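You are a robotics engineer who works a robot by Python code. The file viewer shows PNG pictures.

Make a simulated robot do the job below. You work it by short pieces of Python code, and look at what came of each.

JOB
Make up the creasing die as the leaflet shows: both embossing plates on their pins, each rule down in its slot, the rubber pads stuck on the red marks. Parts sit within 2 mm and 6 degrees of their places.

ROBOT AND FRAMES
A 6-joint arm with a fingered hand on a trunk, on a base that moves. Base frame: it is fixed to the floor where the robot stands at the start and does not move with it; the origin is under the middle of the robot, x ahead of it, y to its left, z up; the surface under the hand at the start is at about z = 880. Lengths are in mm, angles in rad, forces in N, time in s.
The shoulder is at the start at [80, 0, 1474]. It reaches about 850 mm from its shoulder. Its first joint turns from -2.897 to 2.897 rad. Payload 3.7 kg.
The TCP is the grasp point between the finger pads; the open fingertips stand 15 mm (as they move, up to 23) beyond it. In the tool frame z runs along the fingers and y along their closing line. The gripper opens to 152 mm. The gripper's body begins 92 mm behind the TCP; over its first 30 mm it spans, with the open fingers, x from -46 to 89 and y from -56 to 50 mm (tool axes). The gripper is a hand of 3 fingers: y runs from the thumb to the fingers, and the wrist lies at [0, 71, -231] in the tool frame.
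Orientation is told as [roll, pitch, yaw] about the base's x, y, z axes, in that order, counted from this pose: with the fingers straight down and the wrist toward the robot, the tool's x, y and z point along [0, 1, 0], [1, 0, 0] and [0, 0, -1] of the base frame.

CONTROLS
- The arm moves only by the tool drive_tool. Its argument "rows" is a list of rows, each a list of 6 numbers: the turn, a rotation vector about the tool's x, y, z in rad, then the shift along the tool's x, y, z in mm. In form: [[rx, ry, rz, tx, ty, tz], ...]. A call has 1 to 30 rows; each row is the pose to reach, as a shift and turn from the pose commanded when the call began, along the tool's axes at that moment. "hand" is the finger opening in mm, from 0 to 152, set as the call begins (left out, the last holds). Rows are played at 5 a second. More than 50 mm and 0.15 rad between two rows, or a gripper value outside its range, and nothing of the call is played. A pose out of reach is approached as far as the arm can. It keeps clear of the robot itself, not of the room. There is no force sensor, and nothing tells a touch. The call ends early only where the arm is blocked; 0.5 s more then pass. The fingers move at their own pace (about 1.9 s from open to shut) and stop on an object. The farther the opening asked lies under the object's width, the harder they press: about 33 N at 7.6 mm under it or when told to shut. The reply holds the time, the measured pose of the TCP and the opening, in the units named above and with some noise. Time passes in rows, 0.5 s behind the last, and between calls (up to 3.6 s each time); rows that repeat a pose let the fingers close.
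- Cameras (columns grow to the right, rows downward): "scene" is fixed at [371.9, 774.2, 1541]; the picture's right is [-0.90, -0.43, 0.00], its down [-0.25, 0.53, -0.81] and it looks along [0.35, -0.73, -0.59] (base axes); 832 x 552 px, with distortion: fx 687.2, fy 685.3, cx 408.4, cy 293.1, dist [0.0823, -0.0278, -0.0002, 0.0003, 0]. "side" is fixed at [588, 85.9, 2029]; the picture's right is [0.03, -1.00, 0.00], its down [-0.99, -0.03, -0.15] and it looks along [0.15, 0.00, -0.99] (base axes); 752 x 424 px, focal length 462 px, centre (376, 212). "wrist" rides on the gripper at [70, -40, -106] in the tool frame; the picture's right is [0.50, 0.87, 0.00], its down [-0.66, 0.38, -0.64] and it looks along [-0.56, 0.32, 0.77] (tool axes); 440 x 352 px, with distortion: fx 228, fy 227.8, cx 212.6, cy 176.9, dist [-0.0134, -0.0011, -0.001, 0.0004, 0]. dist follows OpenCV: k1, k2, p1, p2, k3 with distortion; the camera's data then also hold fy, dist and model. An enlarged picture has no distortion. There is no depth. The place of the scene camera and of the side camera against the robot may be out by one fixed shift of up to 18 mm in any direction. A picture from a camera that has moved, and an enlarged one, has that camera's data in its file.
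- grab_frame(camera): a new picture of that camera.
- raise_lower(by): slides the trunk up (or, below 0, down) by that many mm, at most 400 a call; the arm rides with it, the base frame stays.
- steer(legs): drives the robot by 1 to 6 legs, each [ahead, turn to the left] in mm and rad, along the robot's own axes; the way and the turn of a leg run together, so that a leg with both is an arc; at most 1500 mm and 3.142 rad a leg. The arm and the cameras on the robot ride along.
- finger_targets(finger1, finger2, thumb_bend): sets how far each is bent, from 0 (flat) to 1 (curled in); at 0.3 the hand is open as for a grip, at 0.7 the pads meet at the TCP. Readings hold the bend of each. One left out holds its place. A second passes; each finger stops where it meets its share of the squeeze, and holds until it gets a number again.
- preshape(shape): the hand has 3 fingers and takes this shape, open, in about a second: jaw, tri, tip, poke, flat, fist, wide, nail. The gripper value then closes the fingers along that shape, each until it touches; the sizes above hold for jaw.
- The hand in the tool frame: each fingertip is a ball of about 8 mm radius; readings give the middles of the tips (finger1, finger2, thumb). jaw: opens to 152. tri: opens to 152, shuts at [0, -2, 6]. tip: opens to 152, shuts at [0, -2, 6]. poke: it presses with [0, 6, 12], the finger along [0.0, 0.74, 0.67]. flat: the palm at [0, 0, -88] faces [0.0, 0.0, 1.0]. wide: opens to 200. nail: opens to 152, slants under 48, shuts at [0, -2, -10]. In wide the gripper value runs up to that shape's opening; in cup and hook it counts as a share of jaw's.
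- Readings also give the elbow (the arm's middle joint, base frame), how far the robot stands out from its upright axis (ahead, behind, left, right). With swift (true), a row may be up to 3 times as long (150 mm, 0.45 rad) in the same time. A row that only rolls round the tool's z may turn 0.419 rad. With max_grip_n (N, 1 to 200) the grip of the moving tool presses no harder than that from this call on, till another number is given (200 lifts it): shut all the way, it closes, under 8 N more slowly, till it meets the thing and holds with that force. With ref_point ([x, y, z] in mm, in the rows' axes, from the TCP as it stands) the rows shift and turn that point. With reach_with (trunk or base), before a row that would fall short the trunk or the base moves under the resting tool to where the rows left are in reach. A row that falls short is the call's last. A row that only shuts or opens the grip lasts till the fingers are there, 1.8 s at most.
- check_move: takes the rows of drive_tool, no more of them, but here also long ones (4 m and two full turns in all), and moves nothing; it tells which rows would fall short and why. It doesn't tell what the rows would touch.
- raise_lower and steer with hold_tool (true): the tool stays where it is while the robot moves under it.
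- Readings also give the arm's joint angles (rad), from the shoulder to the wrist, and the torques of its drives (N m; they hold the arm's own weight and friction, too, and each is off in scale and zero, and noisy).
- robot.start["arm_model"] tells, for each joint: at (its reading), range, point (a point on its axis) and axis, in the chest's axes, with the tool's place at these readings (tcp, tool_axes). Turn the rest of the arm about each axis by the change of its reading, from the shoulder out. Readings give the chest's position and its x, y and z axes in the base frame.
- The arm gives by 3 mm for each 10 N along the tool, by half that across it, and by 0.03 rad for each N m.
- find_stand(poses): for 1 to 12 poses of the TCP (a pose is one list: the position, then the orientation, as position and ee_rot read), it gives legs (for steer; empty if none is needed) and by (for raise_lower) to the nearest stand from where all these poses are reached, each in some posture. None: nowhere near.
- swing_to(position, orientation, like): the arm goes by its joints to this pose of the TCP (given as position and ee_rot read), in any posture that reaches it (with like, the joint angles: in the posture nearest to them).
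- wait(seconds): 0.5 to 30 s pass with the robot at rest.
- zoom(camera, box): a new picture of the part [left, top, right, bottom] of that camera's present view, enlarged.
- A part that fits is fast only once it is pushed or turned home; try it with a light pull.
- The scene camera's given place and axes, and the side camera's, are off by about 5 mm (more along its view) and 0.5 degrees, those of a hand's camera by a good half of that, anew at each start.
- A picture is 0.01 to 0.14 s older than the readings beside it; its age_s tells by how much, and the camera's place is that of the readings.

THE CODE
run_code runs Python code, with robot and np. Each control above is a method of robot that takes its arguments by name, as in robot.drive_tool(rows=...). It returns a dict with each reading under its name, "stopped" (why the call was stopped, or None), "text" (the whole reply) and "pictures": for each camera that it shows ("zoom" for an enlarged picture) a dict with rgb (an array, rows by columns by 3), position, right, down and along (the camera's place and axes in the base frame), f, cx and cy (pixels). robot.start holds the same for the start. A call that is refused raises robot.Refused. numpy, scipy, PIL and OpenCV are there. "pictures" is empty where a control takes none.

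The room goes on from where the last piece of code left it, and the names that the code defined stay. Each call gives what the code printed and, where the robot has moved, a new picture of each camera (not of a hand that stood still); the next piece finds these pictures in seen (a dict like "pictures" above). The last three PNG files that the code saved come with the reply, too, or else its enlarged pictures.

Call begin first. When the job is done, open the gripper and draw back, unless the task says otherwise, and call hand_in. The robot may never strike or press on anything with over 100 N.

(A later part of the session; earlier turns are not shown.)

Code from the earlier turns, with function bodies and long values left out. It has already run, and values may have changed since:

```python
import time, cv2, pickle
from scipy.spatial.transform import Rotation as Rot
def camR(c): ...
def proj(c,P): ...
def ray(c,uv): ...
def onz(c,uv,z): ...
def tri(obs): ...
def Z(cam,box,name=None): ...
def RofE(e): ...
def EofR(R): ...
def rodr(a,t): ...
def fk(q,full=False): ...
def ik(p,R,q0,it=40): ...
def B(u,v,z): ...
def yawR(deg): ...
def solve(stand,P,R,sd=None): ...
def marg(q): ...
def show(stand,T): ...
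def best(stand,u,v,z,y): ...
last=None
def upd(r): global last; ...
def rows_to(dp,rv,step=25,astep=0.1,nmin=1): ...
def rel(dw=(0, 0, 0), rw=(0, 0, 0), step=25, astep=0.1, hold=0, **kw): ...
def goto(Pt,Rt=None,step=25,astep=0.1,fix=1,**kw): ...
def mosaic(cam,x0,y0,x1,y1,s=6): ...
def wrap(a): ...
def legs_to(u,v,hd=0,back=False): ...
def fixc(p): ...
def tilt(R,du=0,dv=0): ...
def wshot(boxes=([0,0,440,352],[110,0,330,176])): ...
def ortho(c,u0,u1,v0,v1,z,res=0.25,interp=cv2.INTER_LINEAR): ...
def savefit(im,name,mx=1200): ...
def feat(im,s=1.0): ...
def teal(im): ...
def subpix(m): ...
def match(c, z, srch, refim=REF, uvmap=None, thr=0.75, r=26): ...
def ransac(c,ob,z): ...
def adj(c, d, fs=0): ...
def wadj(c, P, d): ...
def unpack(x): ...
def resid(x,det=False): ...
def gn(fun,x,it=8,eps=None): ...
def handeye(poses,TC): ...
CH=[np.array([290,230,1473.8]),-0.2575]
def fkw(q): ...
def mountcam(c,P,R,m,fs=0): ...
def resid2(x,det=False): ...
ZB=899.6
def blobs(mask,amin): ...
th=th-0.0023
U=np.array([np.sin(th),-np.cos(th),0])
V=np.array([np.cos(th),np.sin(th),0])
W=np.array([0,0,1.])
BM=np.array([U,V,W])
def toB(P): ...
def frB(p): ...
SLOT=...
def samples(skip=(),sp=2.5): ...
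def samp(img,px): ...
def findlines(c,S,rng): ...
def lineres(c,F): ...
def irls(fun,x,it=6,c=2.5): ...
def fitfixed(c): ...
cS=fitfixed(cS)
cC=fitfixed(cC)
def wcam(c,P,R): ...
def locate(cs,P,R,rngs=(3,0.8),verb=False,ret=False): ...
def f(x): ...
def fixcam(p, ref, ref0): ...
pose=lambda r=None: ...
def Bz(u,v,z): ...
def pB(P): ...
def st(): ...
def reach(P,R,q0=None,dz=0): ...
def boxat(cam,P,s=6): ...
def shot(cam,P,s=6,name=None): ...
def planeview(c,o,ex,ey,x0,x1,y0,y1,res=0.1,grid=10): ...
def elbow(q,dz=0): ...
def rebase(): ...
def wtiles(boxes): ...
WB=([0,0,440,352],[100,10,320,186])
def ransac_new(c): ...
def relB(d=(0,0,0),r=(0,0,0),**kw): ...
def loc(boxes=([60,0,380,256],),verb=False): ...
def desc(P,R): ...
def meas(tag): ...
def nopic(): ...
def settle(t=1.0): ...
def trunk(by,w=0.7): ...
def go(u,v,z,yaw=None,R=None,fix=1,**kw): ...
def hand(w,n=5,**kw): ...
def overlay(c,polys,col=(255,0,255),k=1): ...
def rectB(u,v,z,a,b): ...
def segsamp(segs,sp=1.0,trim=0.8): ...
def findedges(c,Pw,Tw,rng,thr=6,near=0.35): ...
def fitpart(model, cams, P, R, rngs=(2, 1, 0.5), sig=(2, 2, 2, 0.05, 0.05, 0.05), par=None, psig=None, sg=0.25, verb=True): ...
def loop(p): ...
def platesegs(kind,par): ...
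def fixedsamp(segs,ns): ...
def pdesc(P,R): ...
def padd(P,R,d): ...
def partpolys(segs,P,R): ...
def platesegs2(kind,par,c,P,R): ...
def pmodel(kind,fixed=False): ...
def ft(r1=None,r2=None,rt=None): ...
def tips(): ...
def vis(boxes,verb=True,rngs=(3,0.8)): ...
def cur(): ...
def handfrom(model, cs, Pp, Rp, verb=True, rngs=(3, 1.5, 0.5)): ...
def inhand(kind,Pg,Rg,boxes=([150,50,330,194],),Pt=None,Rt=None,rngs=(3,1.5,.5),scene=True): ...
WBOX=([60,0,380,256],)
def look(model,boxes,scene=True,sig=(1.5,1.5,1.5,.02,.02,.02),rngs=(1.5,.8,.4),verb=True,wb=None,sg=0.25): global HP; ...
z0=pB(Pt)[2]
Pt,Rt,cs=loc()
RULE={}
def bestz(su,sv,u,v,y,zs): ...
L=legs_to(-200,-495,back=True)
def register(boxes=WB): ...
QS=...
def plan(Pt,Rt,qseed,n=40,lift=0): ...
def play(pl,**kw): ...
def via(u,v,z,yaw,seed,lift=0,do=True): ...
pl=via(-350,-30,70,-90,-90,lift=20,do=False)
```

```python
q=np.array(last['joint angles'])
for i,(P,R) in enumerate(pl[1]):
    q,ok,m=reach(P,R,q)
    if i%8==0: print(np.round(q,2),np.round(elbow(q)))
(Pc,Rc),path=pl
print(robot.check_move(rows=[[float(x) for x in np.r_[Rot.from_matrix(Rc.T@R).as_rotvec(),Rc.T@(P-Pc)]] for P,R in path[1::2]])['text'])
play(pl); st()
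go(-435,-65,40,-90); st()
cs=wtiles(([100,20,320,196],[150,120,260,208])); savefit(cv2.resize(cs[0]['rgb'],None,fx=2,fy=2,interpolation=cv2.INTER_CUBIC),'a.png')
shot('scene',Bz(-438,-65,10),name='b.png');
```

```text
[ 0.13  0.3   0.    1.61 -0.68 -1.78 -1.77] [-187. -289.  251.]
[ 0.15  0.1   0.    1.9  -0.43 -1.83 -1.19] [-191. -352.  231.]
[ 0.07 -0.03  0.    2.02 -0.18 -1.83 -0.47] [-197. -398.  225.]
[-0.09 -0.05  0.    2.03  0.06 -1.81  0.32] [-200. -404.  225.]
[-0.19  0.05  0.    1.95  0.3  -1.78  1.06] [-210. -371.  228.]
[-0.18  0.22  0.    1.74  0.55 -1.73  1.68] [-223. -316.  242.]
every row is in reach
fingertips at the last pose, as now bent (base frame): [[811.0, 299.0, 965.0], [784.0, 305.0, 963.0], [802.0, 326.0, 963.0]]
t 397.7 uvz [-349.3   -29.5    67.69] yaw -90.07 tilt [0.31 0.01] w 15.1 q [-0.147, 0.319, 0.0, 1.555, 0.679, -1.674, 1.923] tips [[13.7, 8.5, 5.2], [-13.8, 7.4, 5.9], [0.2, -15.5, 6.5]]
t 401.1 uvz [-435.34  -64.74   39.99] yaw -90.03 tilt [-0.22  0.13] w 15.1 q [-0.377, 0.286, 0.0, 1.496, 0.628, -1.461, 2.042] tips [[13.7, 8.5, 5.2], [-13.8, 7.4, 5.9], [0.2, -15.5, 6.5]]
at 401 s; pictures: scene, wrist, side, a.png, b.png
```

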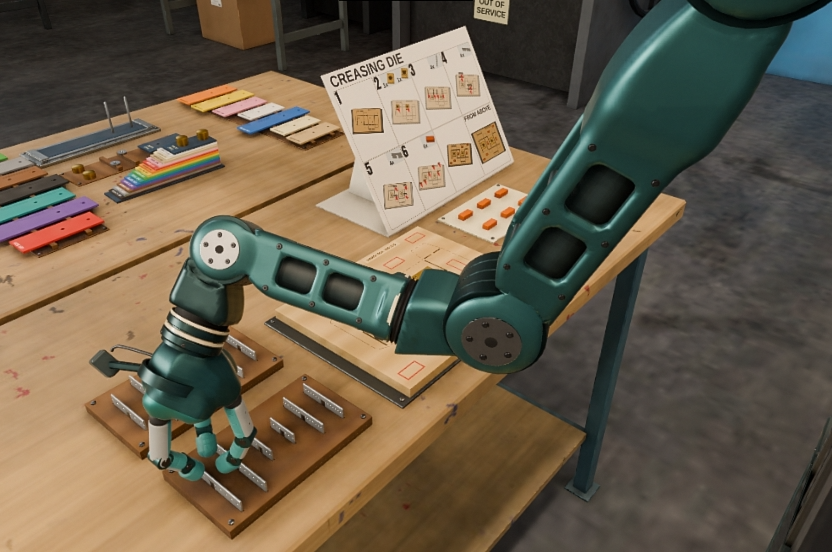

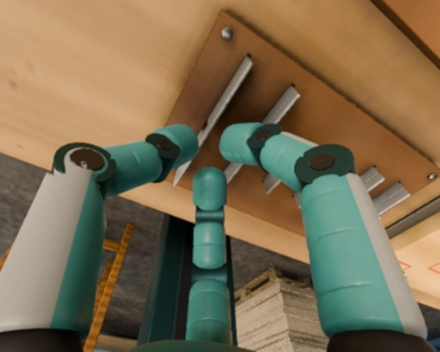

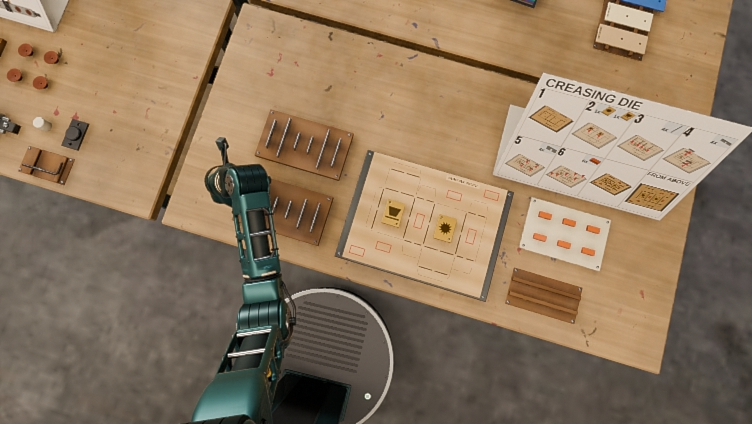

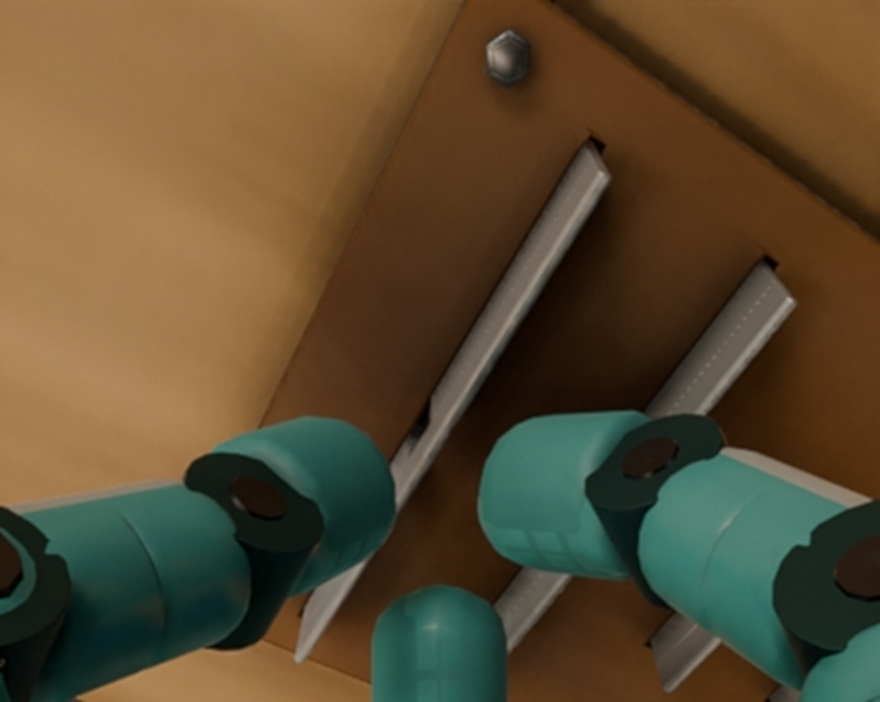

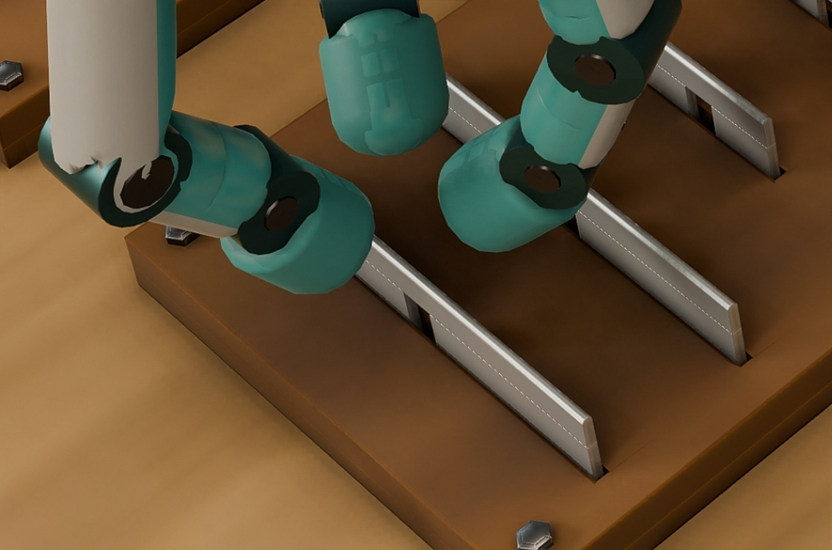

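```python
a=planeview(cC,Bz(-439,-65,0),-V,-W,-58,58,-16,12,res=0.1,grid=5)
b=planeview(cC,Bz(-371,-65,0),-V,-W,-29,29,-14,10,res=0.05,grid=2)
savefit(np.vstack([a,b]),'a.png')
c=wcam(fixc(Z('wrist',[220,40,294,99])),*cur()); savefit(cv2.resize(c['rgb'],None,fx=2,fy=2,interpolation=cv2.INTER_CUBIC),'b.png')
```

```text
at 401 s; pictures: a.png, b.png
```

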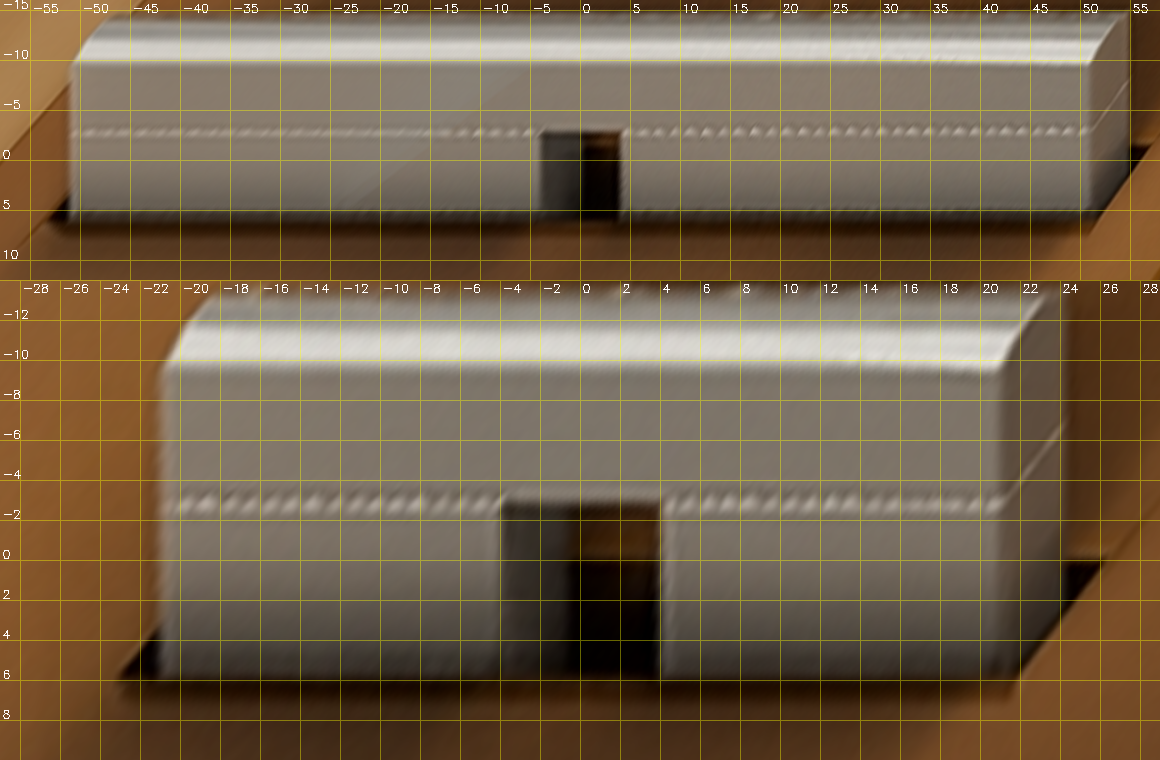

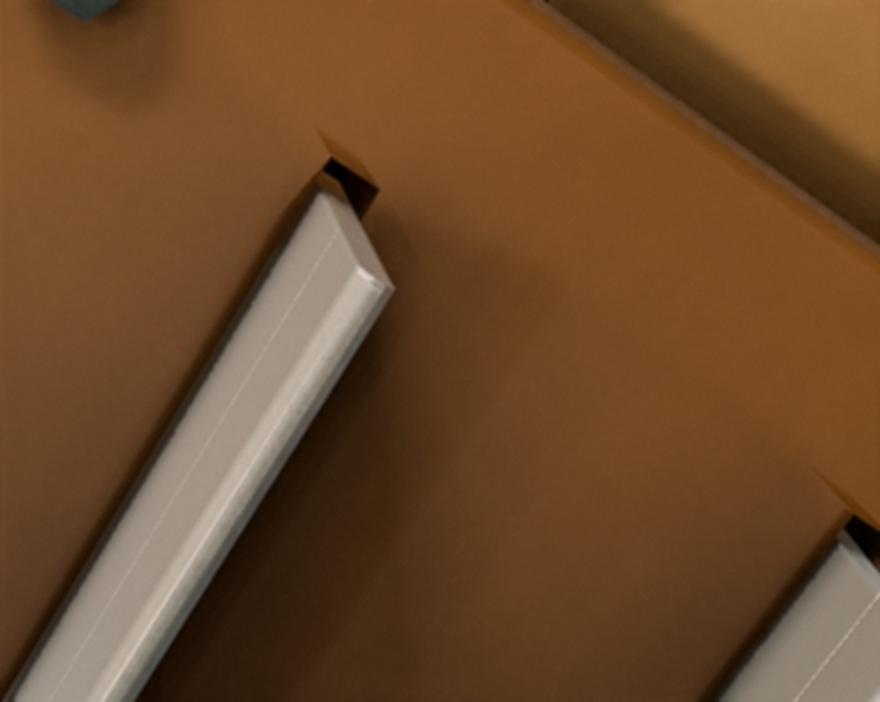

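```python
RP=dict(t=2.0,H=23.8,ch=0.3,chb=0.0,nw=4.0,nz=7.0)
def rulesegs(L,o,hmax=None,par=None,full=False):
    p=dict(RP); p.update(par or {}); t=p['t']/2; H=p['H'] if hmax is None else hmax; s=np.sign(o[1]); h=L/2+p.get('dl',0); segs=[]; ns=[]
    def add(a,b,n): segs.append((np.array(a,float),np.array(b,float))); ns.append(n)
    ch=p['ch']; add((-h,-s*(t-.3*ch),-.3*ch),(h,-s*(t-.3*ch),-.3*ch),int(L/1.5))
    if hmax is None:
        cb=p['chb']
        for e in (-1,1): add((e*(h-.5),s*(t-cb),-H),(e*(p['nw']+.5),s*(t-cb),-H),int(L/3))
    for e in (-1,1):
        vis_=e*o[0]>h
        y=-s*t if vis_ else s*t
        add((e*h,y,-1.5),(e*h,y,-H+1.5),14)
    if hmax is None:
        for e in (-1,1):
            y=-s*t if e*o[0]<0 else s*t
            add((e*p['nw'],y,-p['nz']-3),(e*p['nw'],y,-H+1.5),6)
    return segs,ns
def rmodel(L,hmax=None,keys=()):
    return lambda par,c,P,R: fixedsamp(*rulesegs(L,R.T@(c['position']-P),hmax,dict(zip(keys,par))))
RV=np.c_[V,-U,W]   # rule along v
RU=np.c_[U,V,W]
def rdraw(c,L,P,R,hmax=None,k=2): return overlay(c,partpolys(rulesegs(L,R.T@(c['position']-P),hmax)[0],P,R),k=k)
RACK={}
for n,(u,v,L) in RULE.items():
    P,R,par,Es=fitpart(rmodel(L,14),[cS,cC],Bz(u,v,10),RV,rngs=(.8,.4),sig=(1,1,1,.0001,.02,.01),verb=False); RACK[n]=(P,R)
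    print(n,np.round(pB(P),2),np.round(np.degrees(Rot.from_matrix(R@RV.T).as_rotvec())@BM.T,2))
cs=wtiles(([140,30,330,200],)); Pt,Rt=handfrom(rmodel(102,14),cs,*RACK['N1'],rngs=(1.2,.8,.4))
savefit(rdraw(wcam(cs[0],Pt,Rt),102,*RACK['N1'],14),'a.png')
```

```text
N1 [-437.89  -64.76    9.83] [-0.   -0.48  0.09]
F1 [-437.98  105.09    9.71] [-0.    0.01  0.13]
N2 [-403.94  -64.65    9.75] [-0.   -1.35  0.1 ]
F2 [-404.04  105.12    9.55] [-0.   -0.36  0.09]
N3 [-369.96  -64.7     9.65] [ 0.   -1.49  0.23]
F3 [-370.05  105.09    9.54] [-0.   -0.4   0.21]
N4 [-335.96  -64.69    9.69] [ 0.   -1.76  0.15]
F4 [-336.05  105.08    9.6 ] [-0.   -0.31  0.17]
N5 [-301.98  -64.9     9.74] [-0.   -0.61  0.06]
F5 [-302.03  105.1     9.68] [-0.  -0.6  0.1]
N6 [-268.    -64.69    9.71] [-0.   -2.03  0.04]
F6 [-268.05  104.96    9.7 ] [-0.   -0.21  0.08]
 fit n [87] med 0.54 sd [0.06 0.05 0.27] [0.11 0.11 0.04] par []
  hand [-435.14  -63.2    40.9 ] cur [-435.34  -64.74   39.99]
at 401 s; pictures: a.png
```

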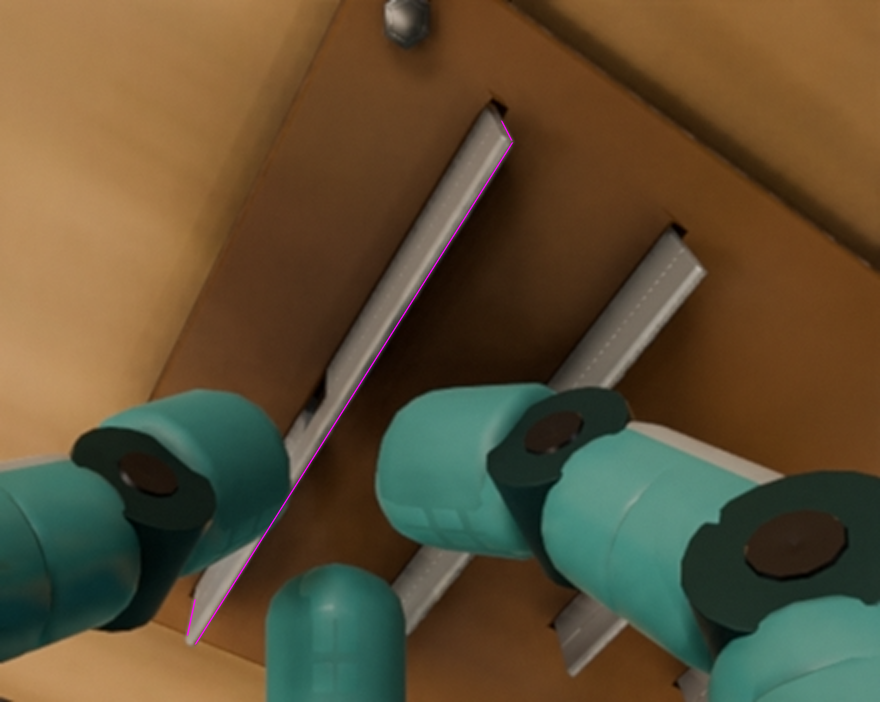

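```python
RBOX=([140,30,330,200],)
def rpose(n): u,v,L=RULE[n]; return Bz(u,v,9.7),RV
relB((0.3,-1.6,-14)); settle(); cs=wtiles(RBOX); Pt,Rt=handfrom(rmodel(102,14),cs,*rpose('N1'),rngs=(1.5,.8,.4))
e=np.array([-434.9,-65,12.3])-pB(Pt); relB(e,step=5); settle(); cs=wtiles(RBOX); Pt,Rt=handfrom(rmodel(102,14),cs,*rpose('N1'),rngs=(1.5,.8,.4))
savefit(rdraw(wcam(cs[0],Pt,Rt),102,*rpose('N1'),14),'a.png')
assert abs(pB(Pt)[2]-12.3)<1.3
hand(0,n=6,max_grip_n=20); st(); print(tips())
cs=wtiles(RBOX); Pt,Rt=handfrom(rmodel(102,14),cs,*rpose('N1'),rngs=(1.5,.8,.4))
savefit(rdraw(wcam(cs[0],Pt,Rt),102,*rpose('N1'),14),'b.png'); shot('scene',Bz(-438,-65,10),name='c.png');
```

```text
fit n [96] med 0.48 sd [0.06 0.05 0.23] [0.11 0.11 0.04] par []
  hand [-435.42  -63.32   26.92] cur [-435.62  -65.     26.07]
 fit n [52] med 0.44 sd [0.1  0.12 0.45] [0.11 0.11 0.05] par []
  hand [-434.84  -66.03   11.9 ] cur [-435.44  -67.65   11.76]
t 407.4 uvz [-435.36  -67.82   11.56] yaw -90.03 tilt [-0.31  0.02] w 3.2 q [-0.379, 0.276, 0.0, 1.4, 0.639, -1.375, 1.981] tips [[6.1, 3.2, 3.7], [-4.8, 2.8, 5.4], [0.5, -9.8, 5.4]]
[(6.9, 3.7), (5.6, 5.4), (9.8, 5.4)]
 fit n [45] med 0.37 sd [0.08 0.1  0.36] [0.11 0.12 0.05] par []
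  hand [-434.68  -66.21   11.46] cur [-435.36  -67.82   11.56]
at 407 s; pictures: scene, wrist, side, a.png, b.png, c.png
```

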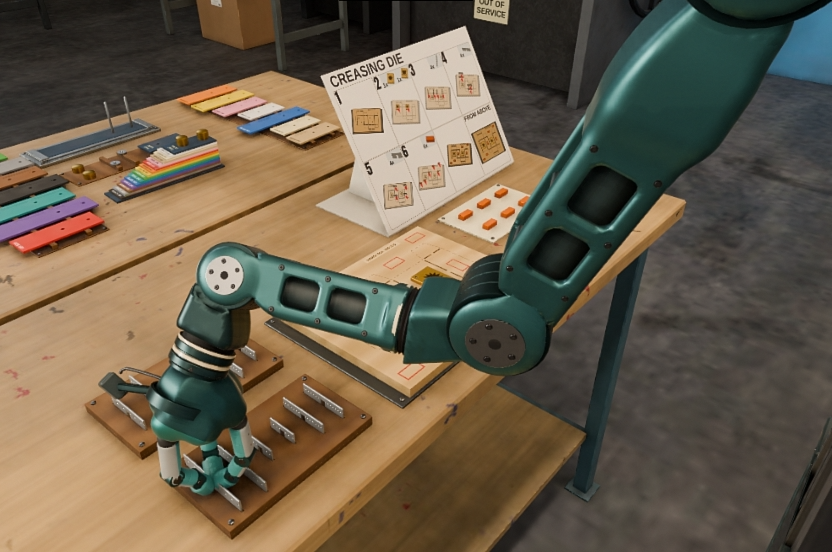

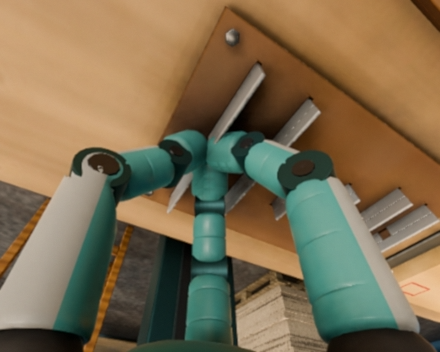

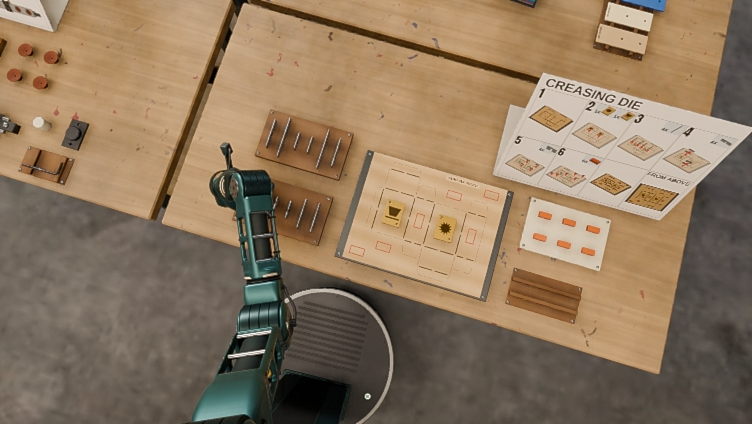

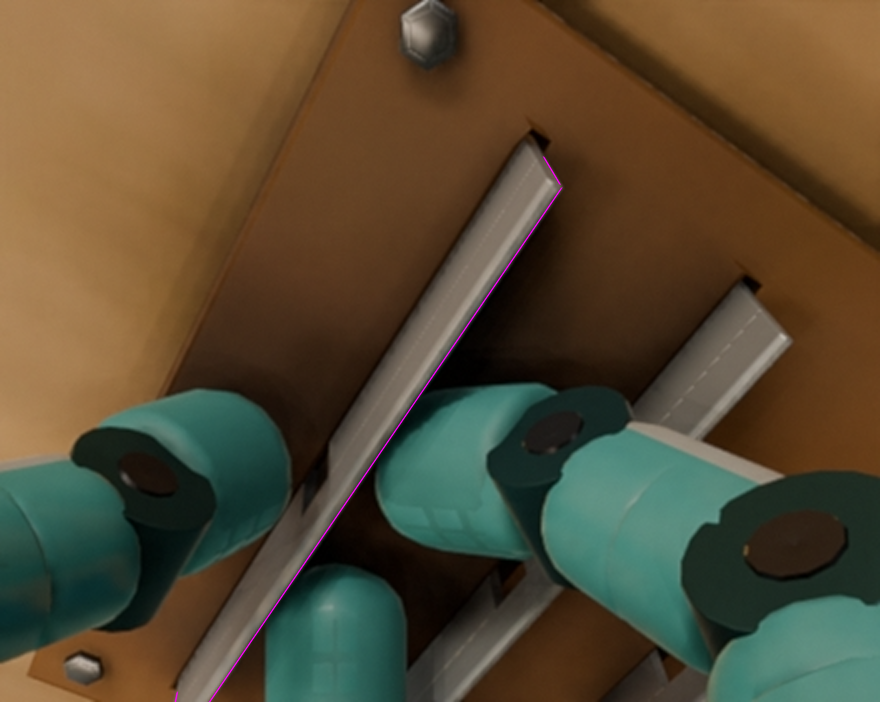

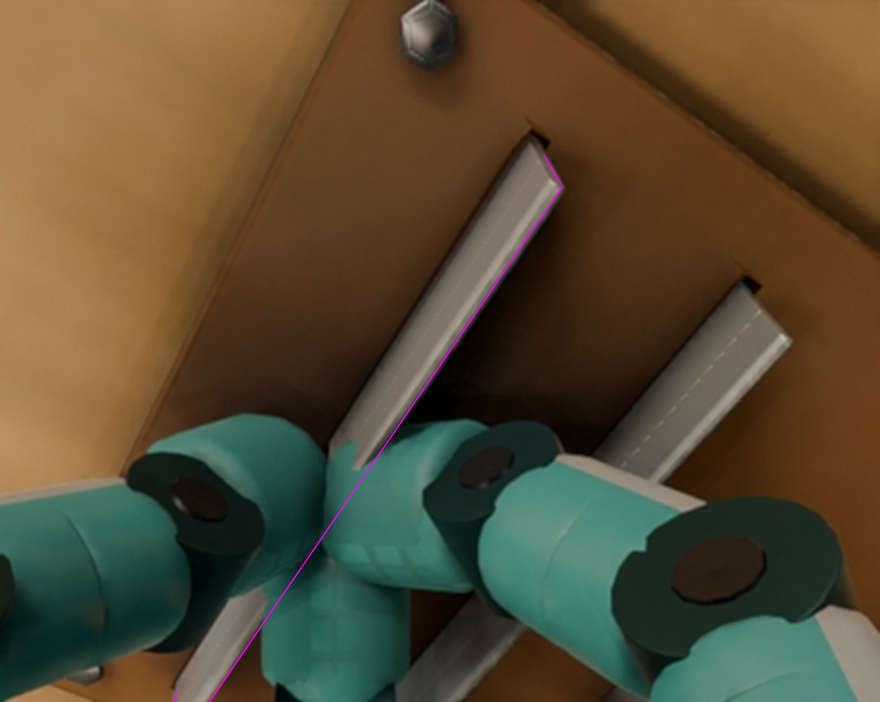

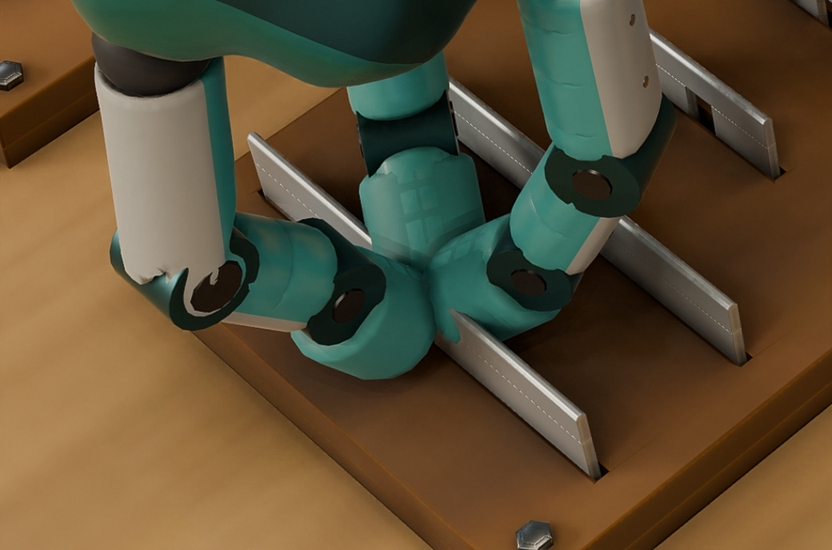

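```python
RBOX=([150,50,330,225],)
Pt,Rt=cur(); HP=(Rt.T@(Bz(-438,-65,9.7)-(Bz(-434.8,-66.2,11.7))),Rt.T@RV)
def inh(L,hmax=None,scene=True,boxes=None,rngs=(1.5,.8,.4),keys=(),par=None):
    global HP
    Pt,Rt=cur(); cams=[wcam(c,Pt,Rt) for c in wtiles(boxes or RBOX)]
    P,R,pp,Es=fitpart(rmodel(L,hmax,keys),cams,Pt+Rt@HP[0],Rt@HP[1],rngs=rngs,sig=(1.5,1.5,1.5,.04,.04,.02),par=par); HP=(Rt.T@(P-Pt),Rt.T@R)
    print(' in tool',np.round(HP[0],2),np.round(np.degrees(Rot.from_matrix(R@RV.T).as_rotvec())@BM.T,2),tips()); return P,R,cams
trunk(4); P,R,cams=inh(102,14)
trunk(10); P,R,cams=inh(102,14)
relB((0,0,20),step=8); settle(); P,R,cams=inh(102,14); st()
savefit(rdraw(cams[0],102,P,R),'a.png'); cc=shot('scene',P-12*W); savefit(rdraw(cc,102,P,R,k=1),'b.png')
```

```text
fit n [67] med 0.3 sd [0.11 0.14 0.49] [0.57 0.63 0.17] par []
 in tool [ 1.26 -3.64  1.02] [ 0.04 -1.77 -0.66] [(6.9, 3.7), (5.6, 5.4), (9.8, 5.4)]
 fit n [69] med 0.16 sd [0.11 0.13 0.48] [0.56 0.63 0.17] par []
 in tool [ 1.4  -3.81  1.21] [-0.07 -1.85 -0.43] [(6.9, 3.7), (5.6, 5.4), (9.8, 5.4)]
 fit n [70] med 0.13 sd [0.11 0.13 0.48] [0.56 0.63 0.17] par []
 in tool [ 1.34 -3.72  1.7 ] [-0.12 -2.03 -0.51] [(6.9, 3.7), (5.6, 5.4), (9.8, 5.4)]
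t 412.1 uvz [-434.92  -66.61   42.42] yaw -90.03 tilt [-0.25  0.15] w 3.3 q [-0.377, 0.279, 0.0, 1.48, 0.63, -1.442, 2.028] tips [[6.1, 3.2, 3.7], [-4.8, 2.8, 5.4], [0.5, -9.8, 5.4]]
at 412 s; pictures: scene, wrist, side, a.png, b.png
```

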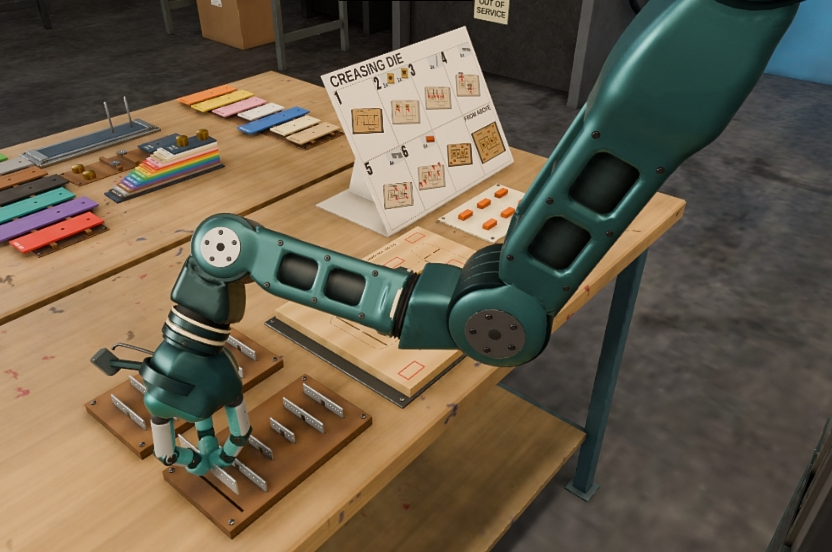

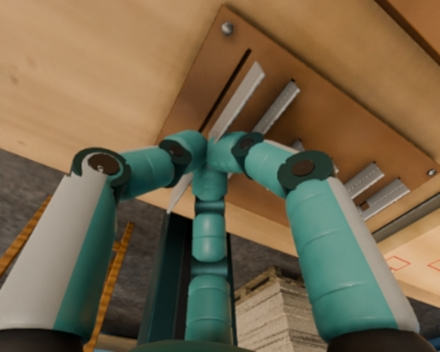

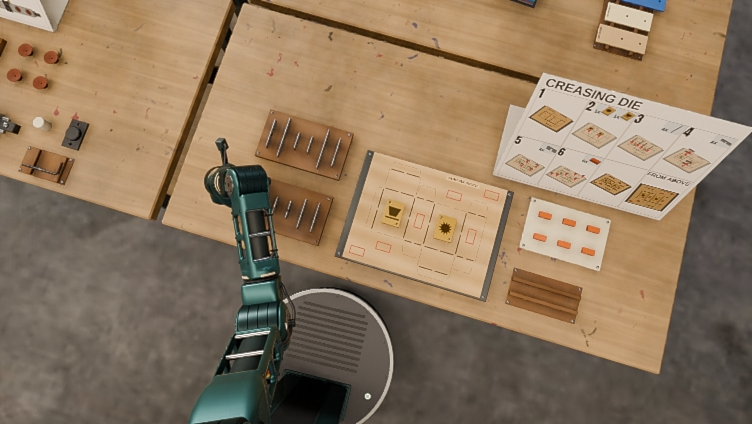

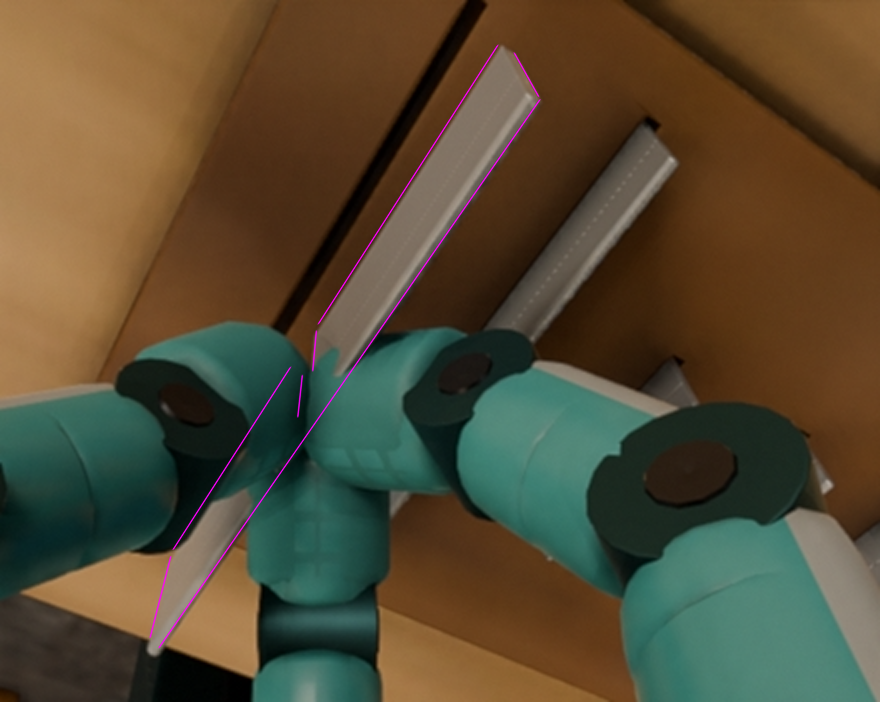

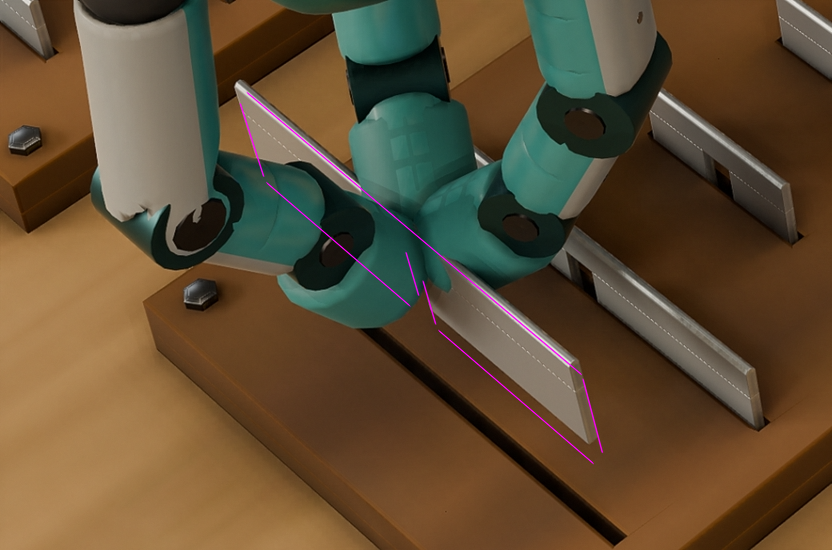

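```python
go(-380,-40,85,-90,fix=0)
via(-80,-10,85,90,90,lift=25); go(-53.7,1.3,45,90); st()
SKIP=set()
cs=wtiles(WBOX); Pt,Rt=locate(cs,*cur(),verb=True)
RB2=([205,55,295,127],[140,150,230,222])
cams=[wcam(c,Pt,Rt) for c in wtiles(RB2)]; Pg,Rg=Pt+Rt@HP[0],Rt@HP[1]; cams.append(shot('scene',Pg-12*W))
keys=('H','dl','ch')
P,R,pp,Es=fitpart(rmodel(102,None,keys),cams,Pg,Rg,rngs=(1.5,.8,.4),sig=(1.5,1.5,1.5,.04,.04,.02),par=[23.8,0,.3],psig=np.array([2,.3,.3]))
print(pdesc(P,R),Rt.T@(P-Pt))
RP['H']=pp[0]
savefit(np.hstack([rdraw(cams[0],102,P,R,k=1.36),rdraw(cams[1],102,P,R,k=1.36)]),'a.png'); savefit(rdraw(cams[2],102,P,R,k=1),'b.png')
s_=np.sign((R.T@(cC['position']-P))[1]); savefit(planeview(cams[2],P+s_*R[:,1],R[:,0],-R[:,2],-58,58,-6,30,res=0.1,grid=5),'c.png')
```

```text
plan: margin 0.19 max tilt 51.6 end [ 0.17  0.36  0.    1.51 -0.7  -1.73 -1.85]
t 427.8 uvz [-52.43   1.86  44.88] yaw 89.8 tilt [-0.31 -0.18] w 3.3 q [0.236, 0.407, 0.0, 1.29, -0.681, -1.562, -1.785] tips [[6.1, 3.2, 3.7], [-4.8, 2.8, 5.4], [0.5, -9.8, 5.4]]
locate n [209] d [ 0.18  0.55 -0.03] [-2.4  0.1  1.1] med 0.16 sd [0.03 0.02 0.02]
 fit n [54, 33, 64] med 0.74 sd [0.04 0.02 0.15] [0.1  0.07 0.02] par [24.31 -0.78 -0.76]
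uvz [-48.27   1.3   42.35] rot(u,v,z) [ -5.5    0.32 -90.81] [ 1.0824 -4.0015  2.4726]
at 428 s; pictures: scene, wrist, side, a.png, b.png, c.png
```

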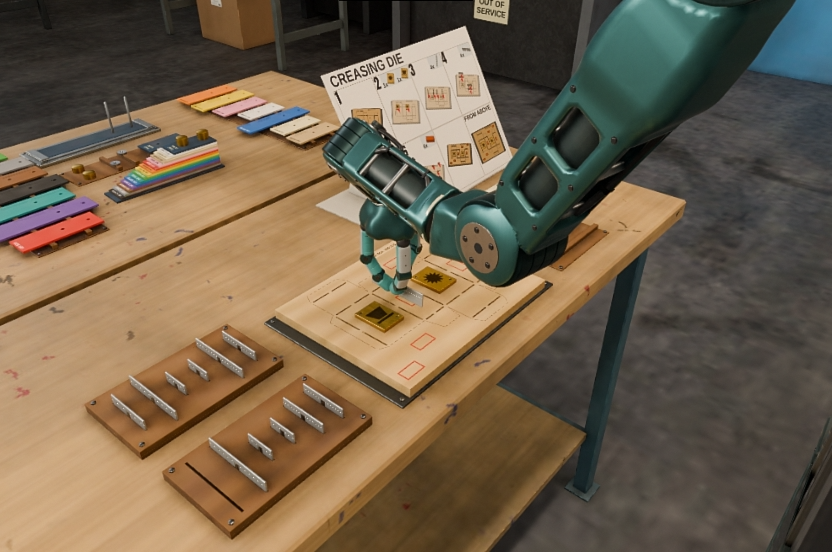

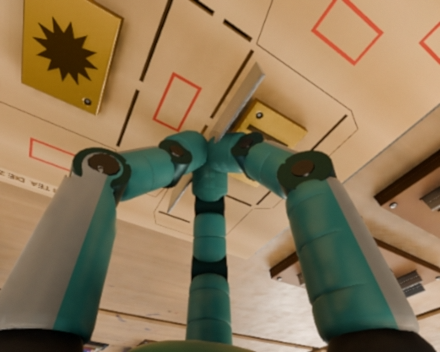

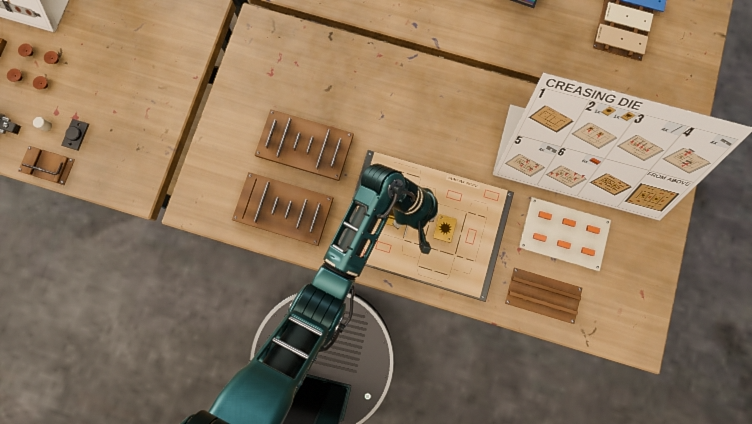

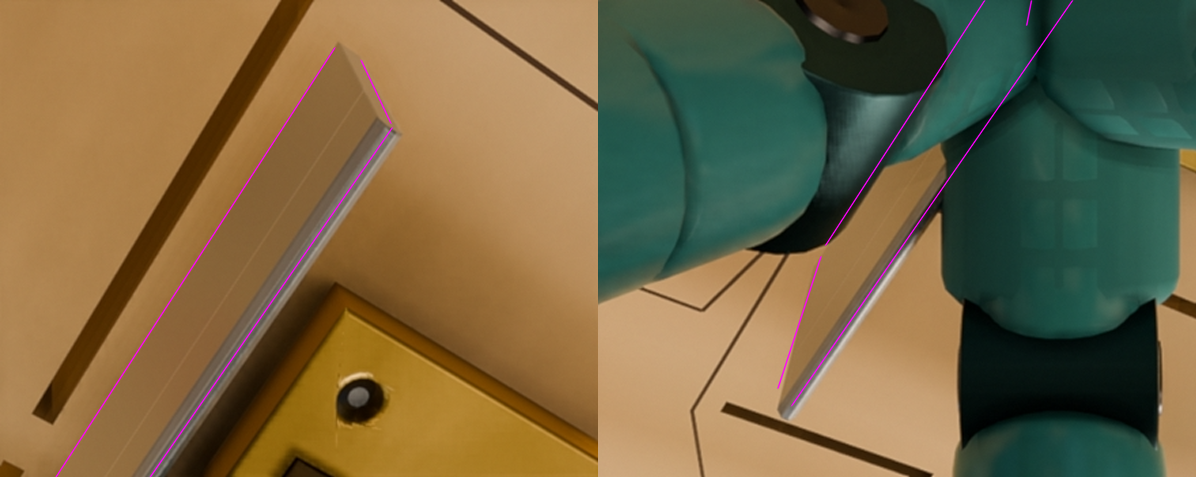

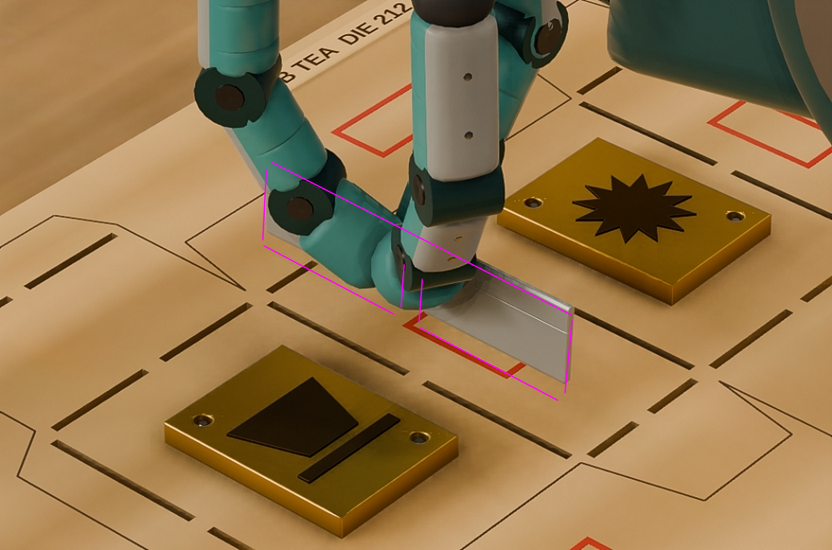

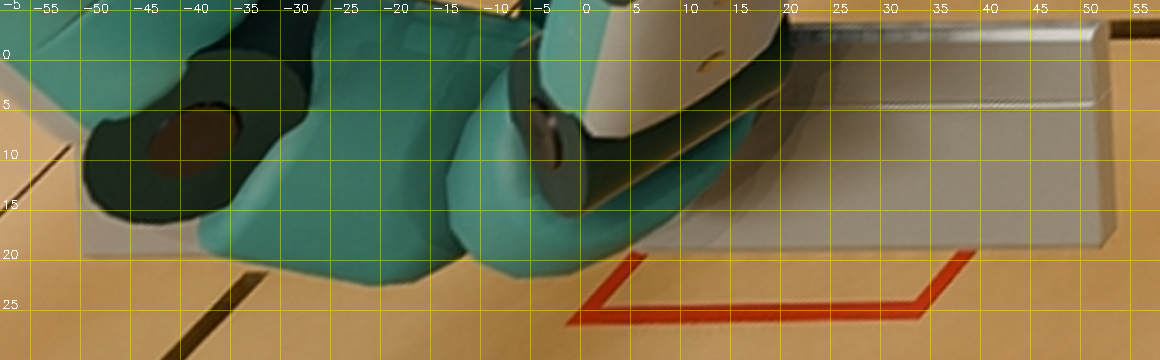

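```python
def crop(c,x0,y0,x1,y1,k):
    o=dict(c); im=c['rgb'][y0:y1,x0:x1]; o['rgb']=cv2.resize(im,None,fx=k,fy=k,interpolation=cv2.INTER_CUBIC); o['f']=c['f']*k; o['cx']=(c['cx']-x0+.5)*k-.5; o['cy']=(c['cy']-y0+.5)*k-.5; return o
def enh(im):
    f=im.astype(np.float32); lo=np.percentile(f,1,axis=(0,1)); hi=np.percentile(f,99.5,axis=(0,1)); return np.clip((f-lo)/(hi-lo)*255,0,255).astype(np.uint8)
k0=crop(cams[0],210,10,330,130,6); k2=crop(cams[2],500,280,620,400,6); k1=crop(cams[1],90,170,250,330,4.5)
savefit(enh(k0['rgb']),'a.png'); savefit(enh(k2['rgb']),'b.png'); savefit(enh(k1['rgb']),'c.png')
```

```text
at 428 s; pictures: a.png, b.png, c.png
```

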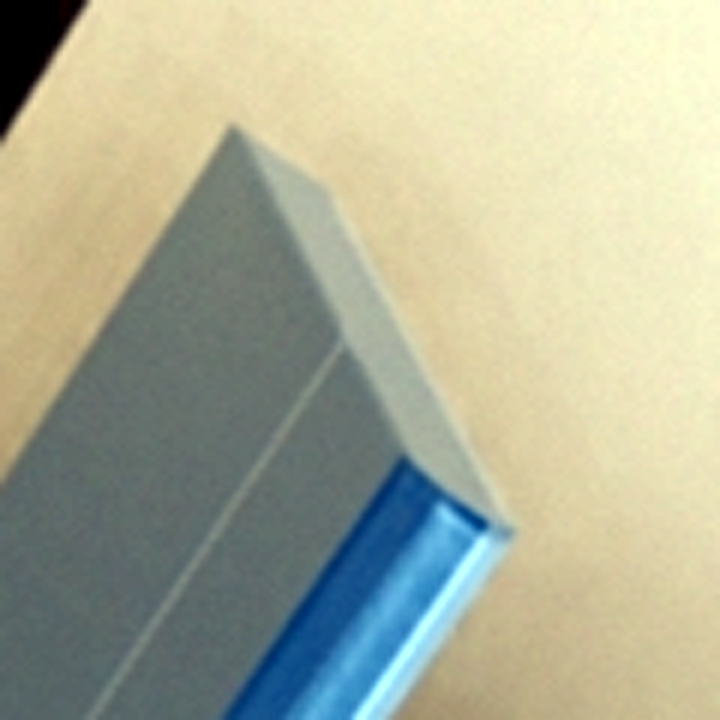

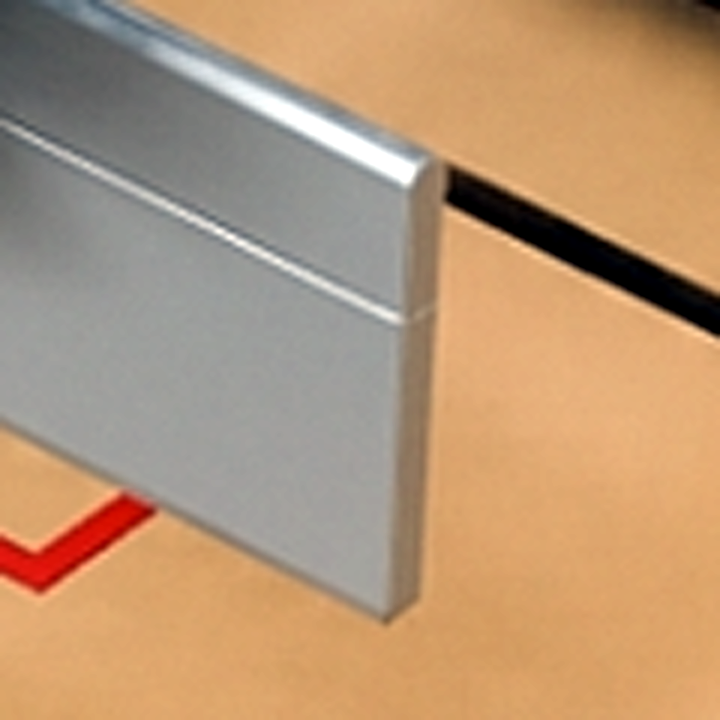

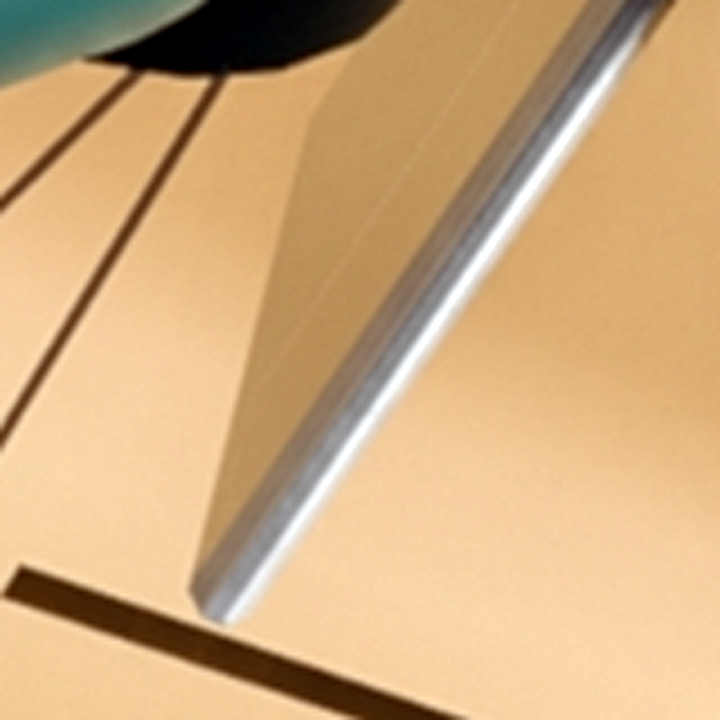

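```python
Q={}
for n,a,b in [('bT',(232,124),(419,598)),('bP',(329,191),(388,623)),('nT',(345,337),(437,302)),('rT',(405,456),(443,168)),('rP',(513,530),(410,188))]:
    p,e=tri([(k0,a),(k2,b)]); Q[n]=p; print(n,np.round(pB(p),2),np.round(Rt.T@(p-Pt),2),np.round(e[0],2))
print(np.linalg.norm(Q['bT']-Q['rT']),np.linalg.norm(Q['bP']-Q['rP']),np.linalg.norm(Q['bT']-Q['bP']))
obs=[(k0,(232,124),(51,-1,'b')),(k0,(329,191),(51,1,'b')),(k0,(405,456),(51,-1,'r')),(k0,(513,530),(51,1,'r')),(k2,(419,598),(51,-1,'b')),(k2,(388,623),(51,1,'b')),(k2,(443,168),(51,-1,'r')),(k2,(410,188),(51,1,'r')),(k1,(311,120),(-51,-1,'b')),(k1,(192,592),(-51,-1,'r'))]
Rr=Rt@np.diag([1,-1,-1.])
def f(x):
    P,R=padd(Pt+Rt@[1,-3,2],Rr,x); return np.concatenate([(proj(c,P+R@[p[0],-p[1],-1 if p[2]=='r' else -x[6]])[0]-uv_)/6 for c,uv_,p in obs])
x,J,r=gn(f,np.r_[np.zeros(6),22]); P,R=padd(Pt+Rt@[1,-3,2],Rr,x); print(x[6],np.round(r,1)); print(np.round(Rt.T@(P-Pt),2),np.degrees(Rot.from_matrix(Rr.T@R).as_rotvec()))
```

```text
bT [-48.9  -50.05  22.9 ] [52.32 -3.6  22.21] 0.02
bP [-50.99 -50.05  22.81] [52.33 -1.51 22.31] 0.02
nT [-48.2  -50.08  37.62] [52.43 -4.23  7.48] 0.01
rT [-47.94 -50.02  44.21] [52.41 -4.44  0.89] 0.02
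rP [-49.96 -49.97  44.26] [52.36 -2.43  0.86] 0.01
21.33233699570415 21.475656684639386 2.093222015325992
22.46961097986328 [ 0.2  0.2 -0.4 -0.1 -0.  -0.1  0.2  0.  -0.   0.5 -0.  -0.4 -0.1 -0.1  0.1 -0.2  0.1  0.2 -0.  -0.3]
[ 1.4  -3.78 -0.33] [-2.3561  0.2007 -0.3322]
at 428 s; pictures: none, as the robot has not moved
```

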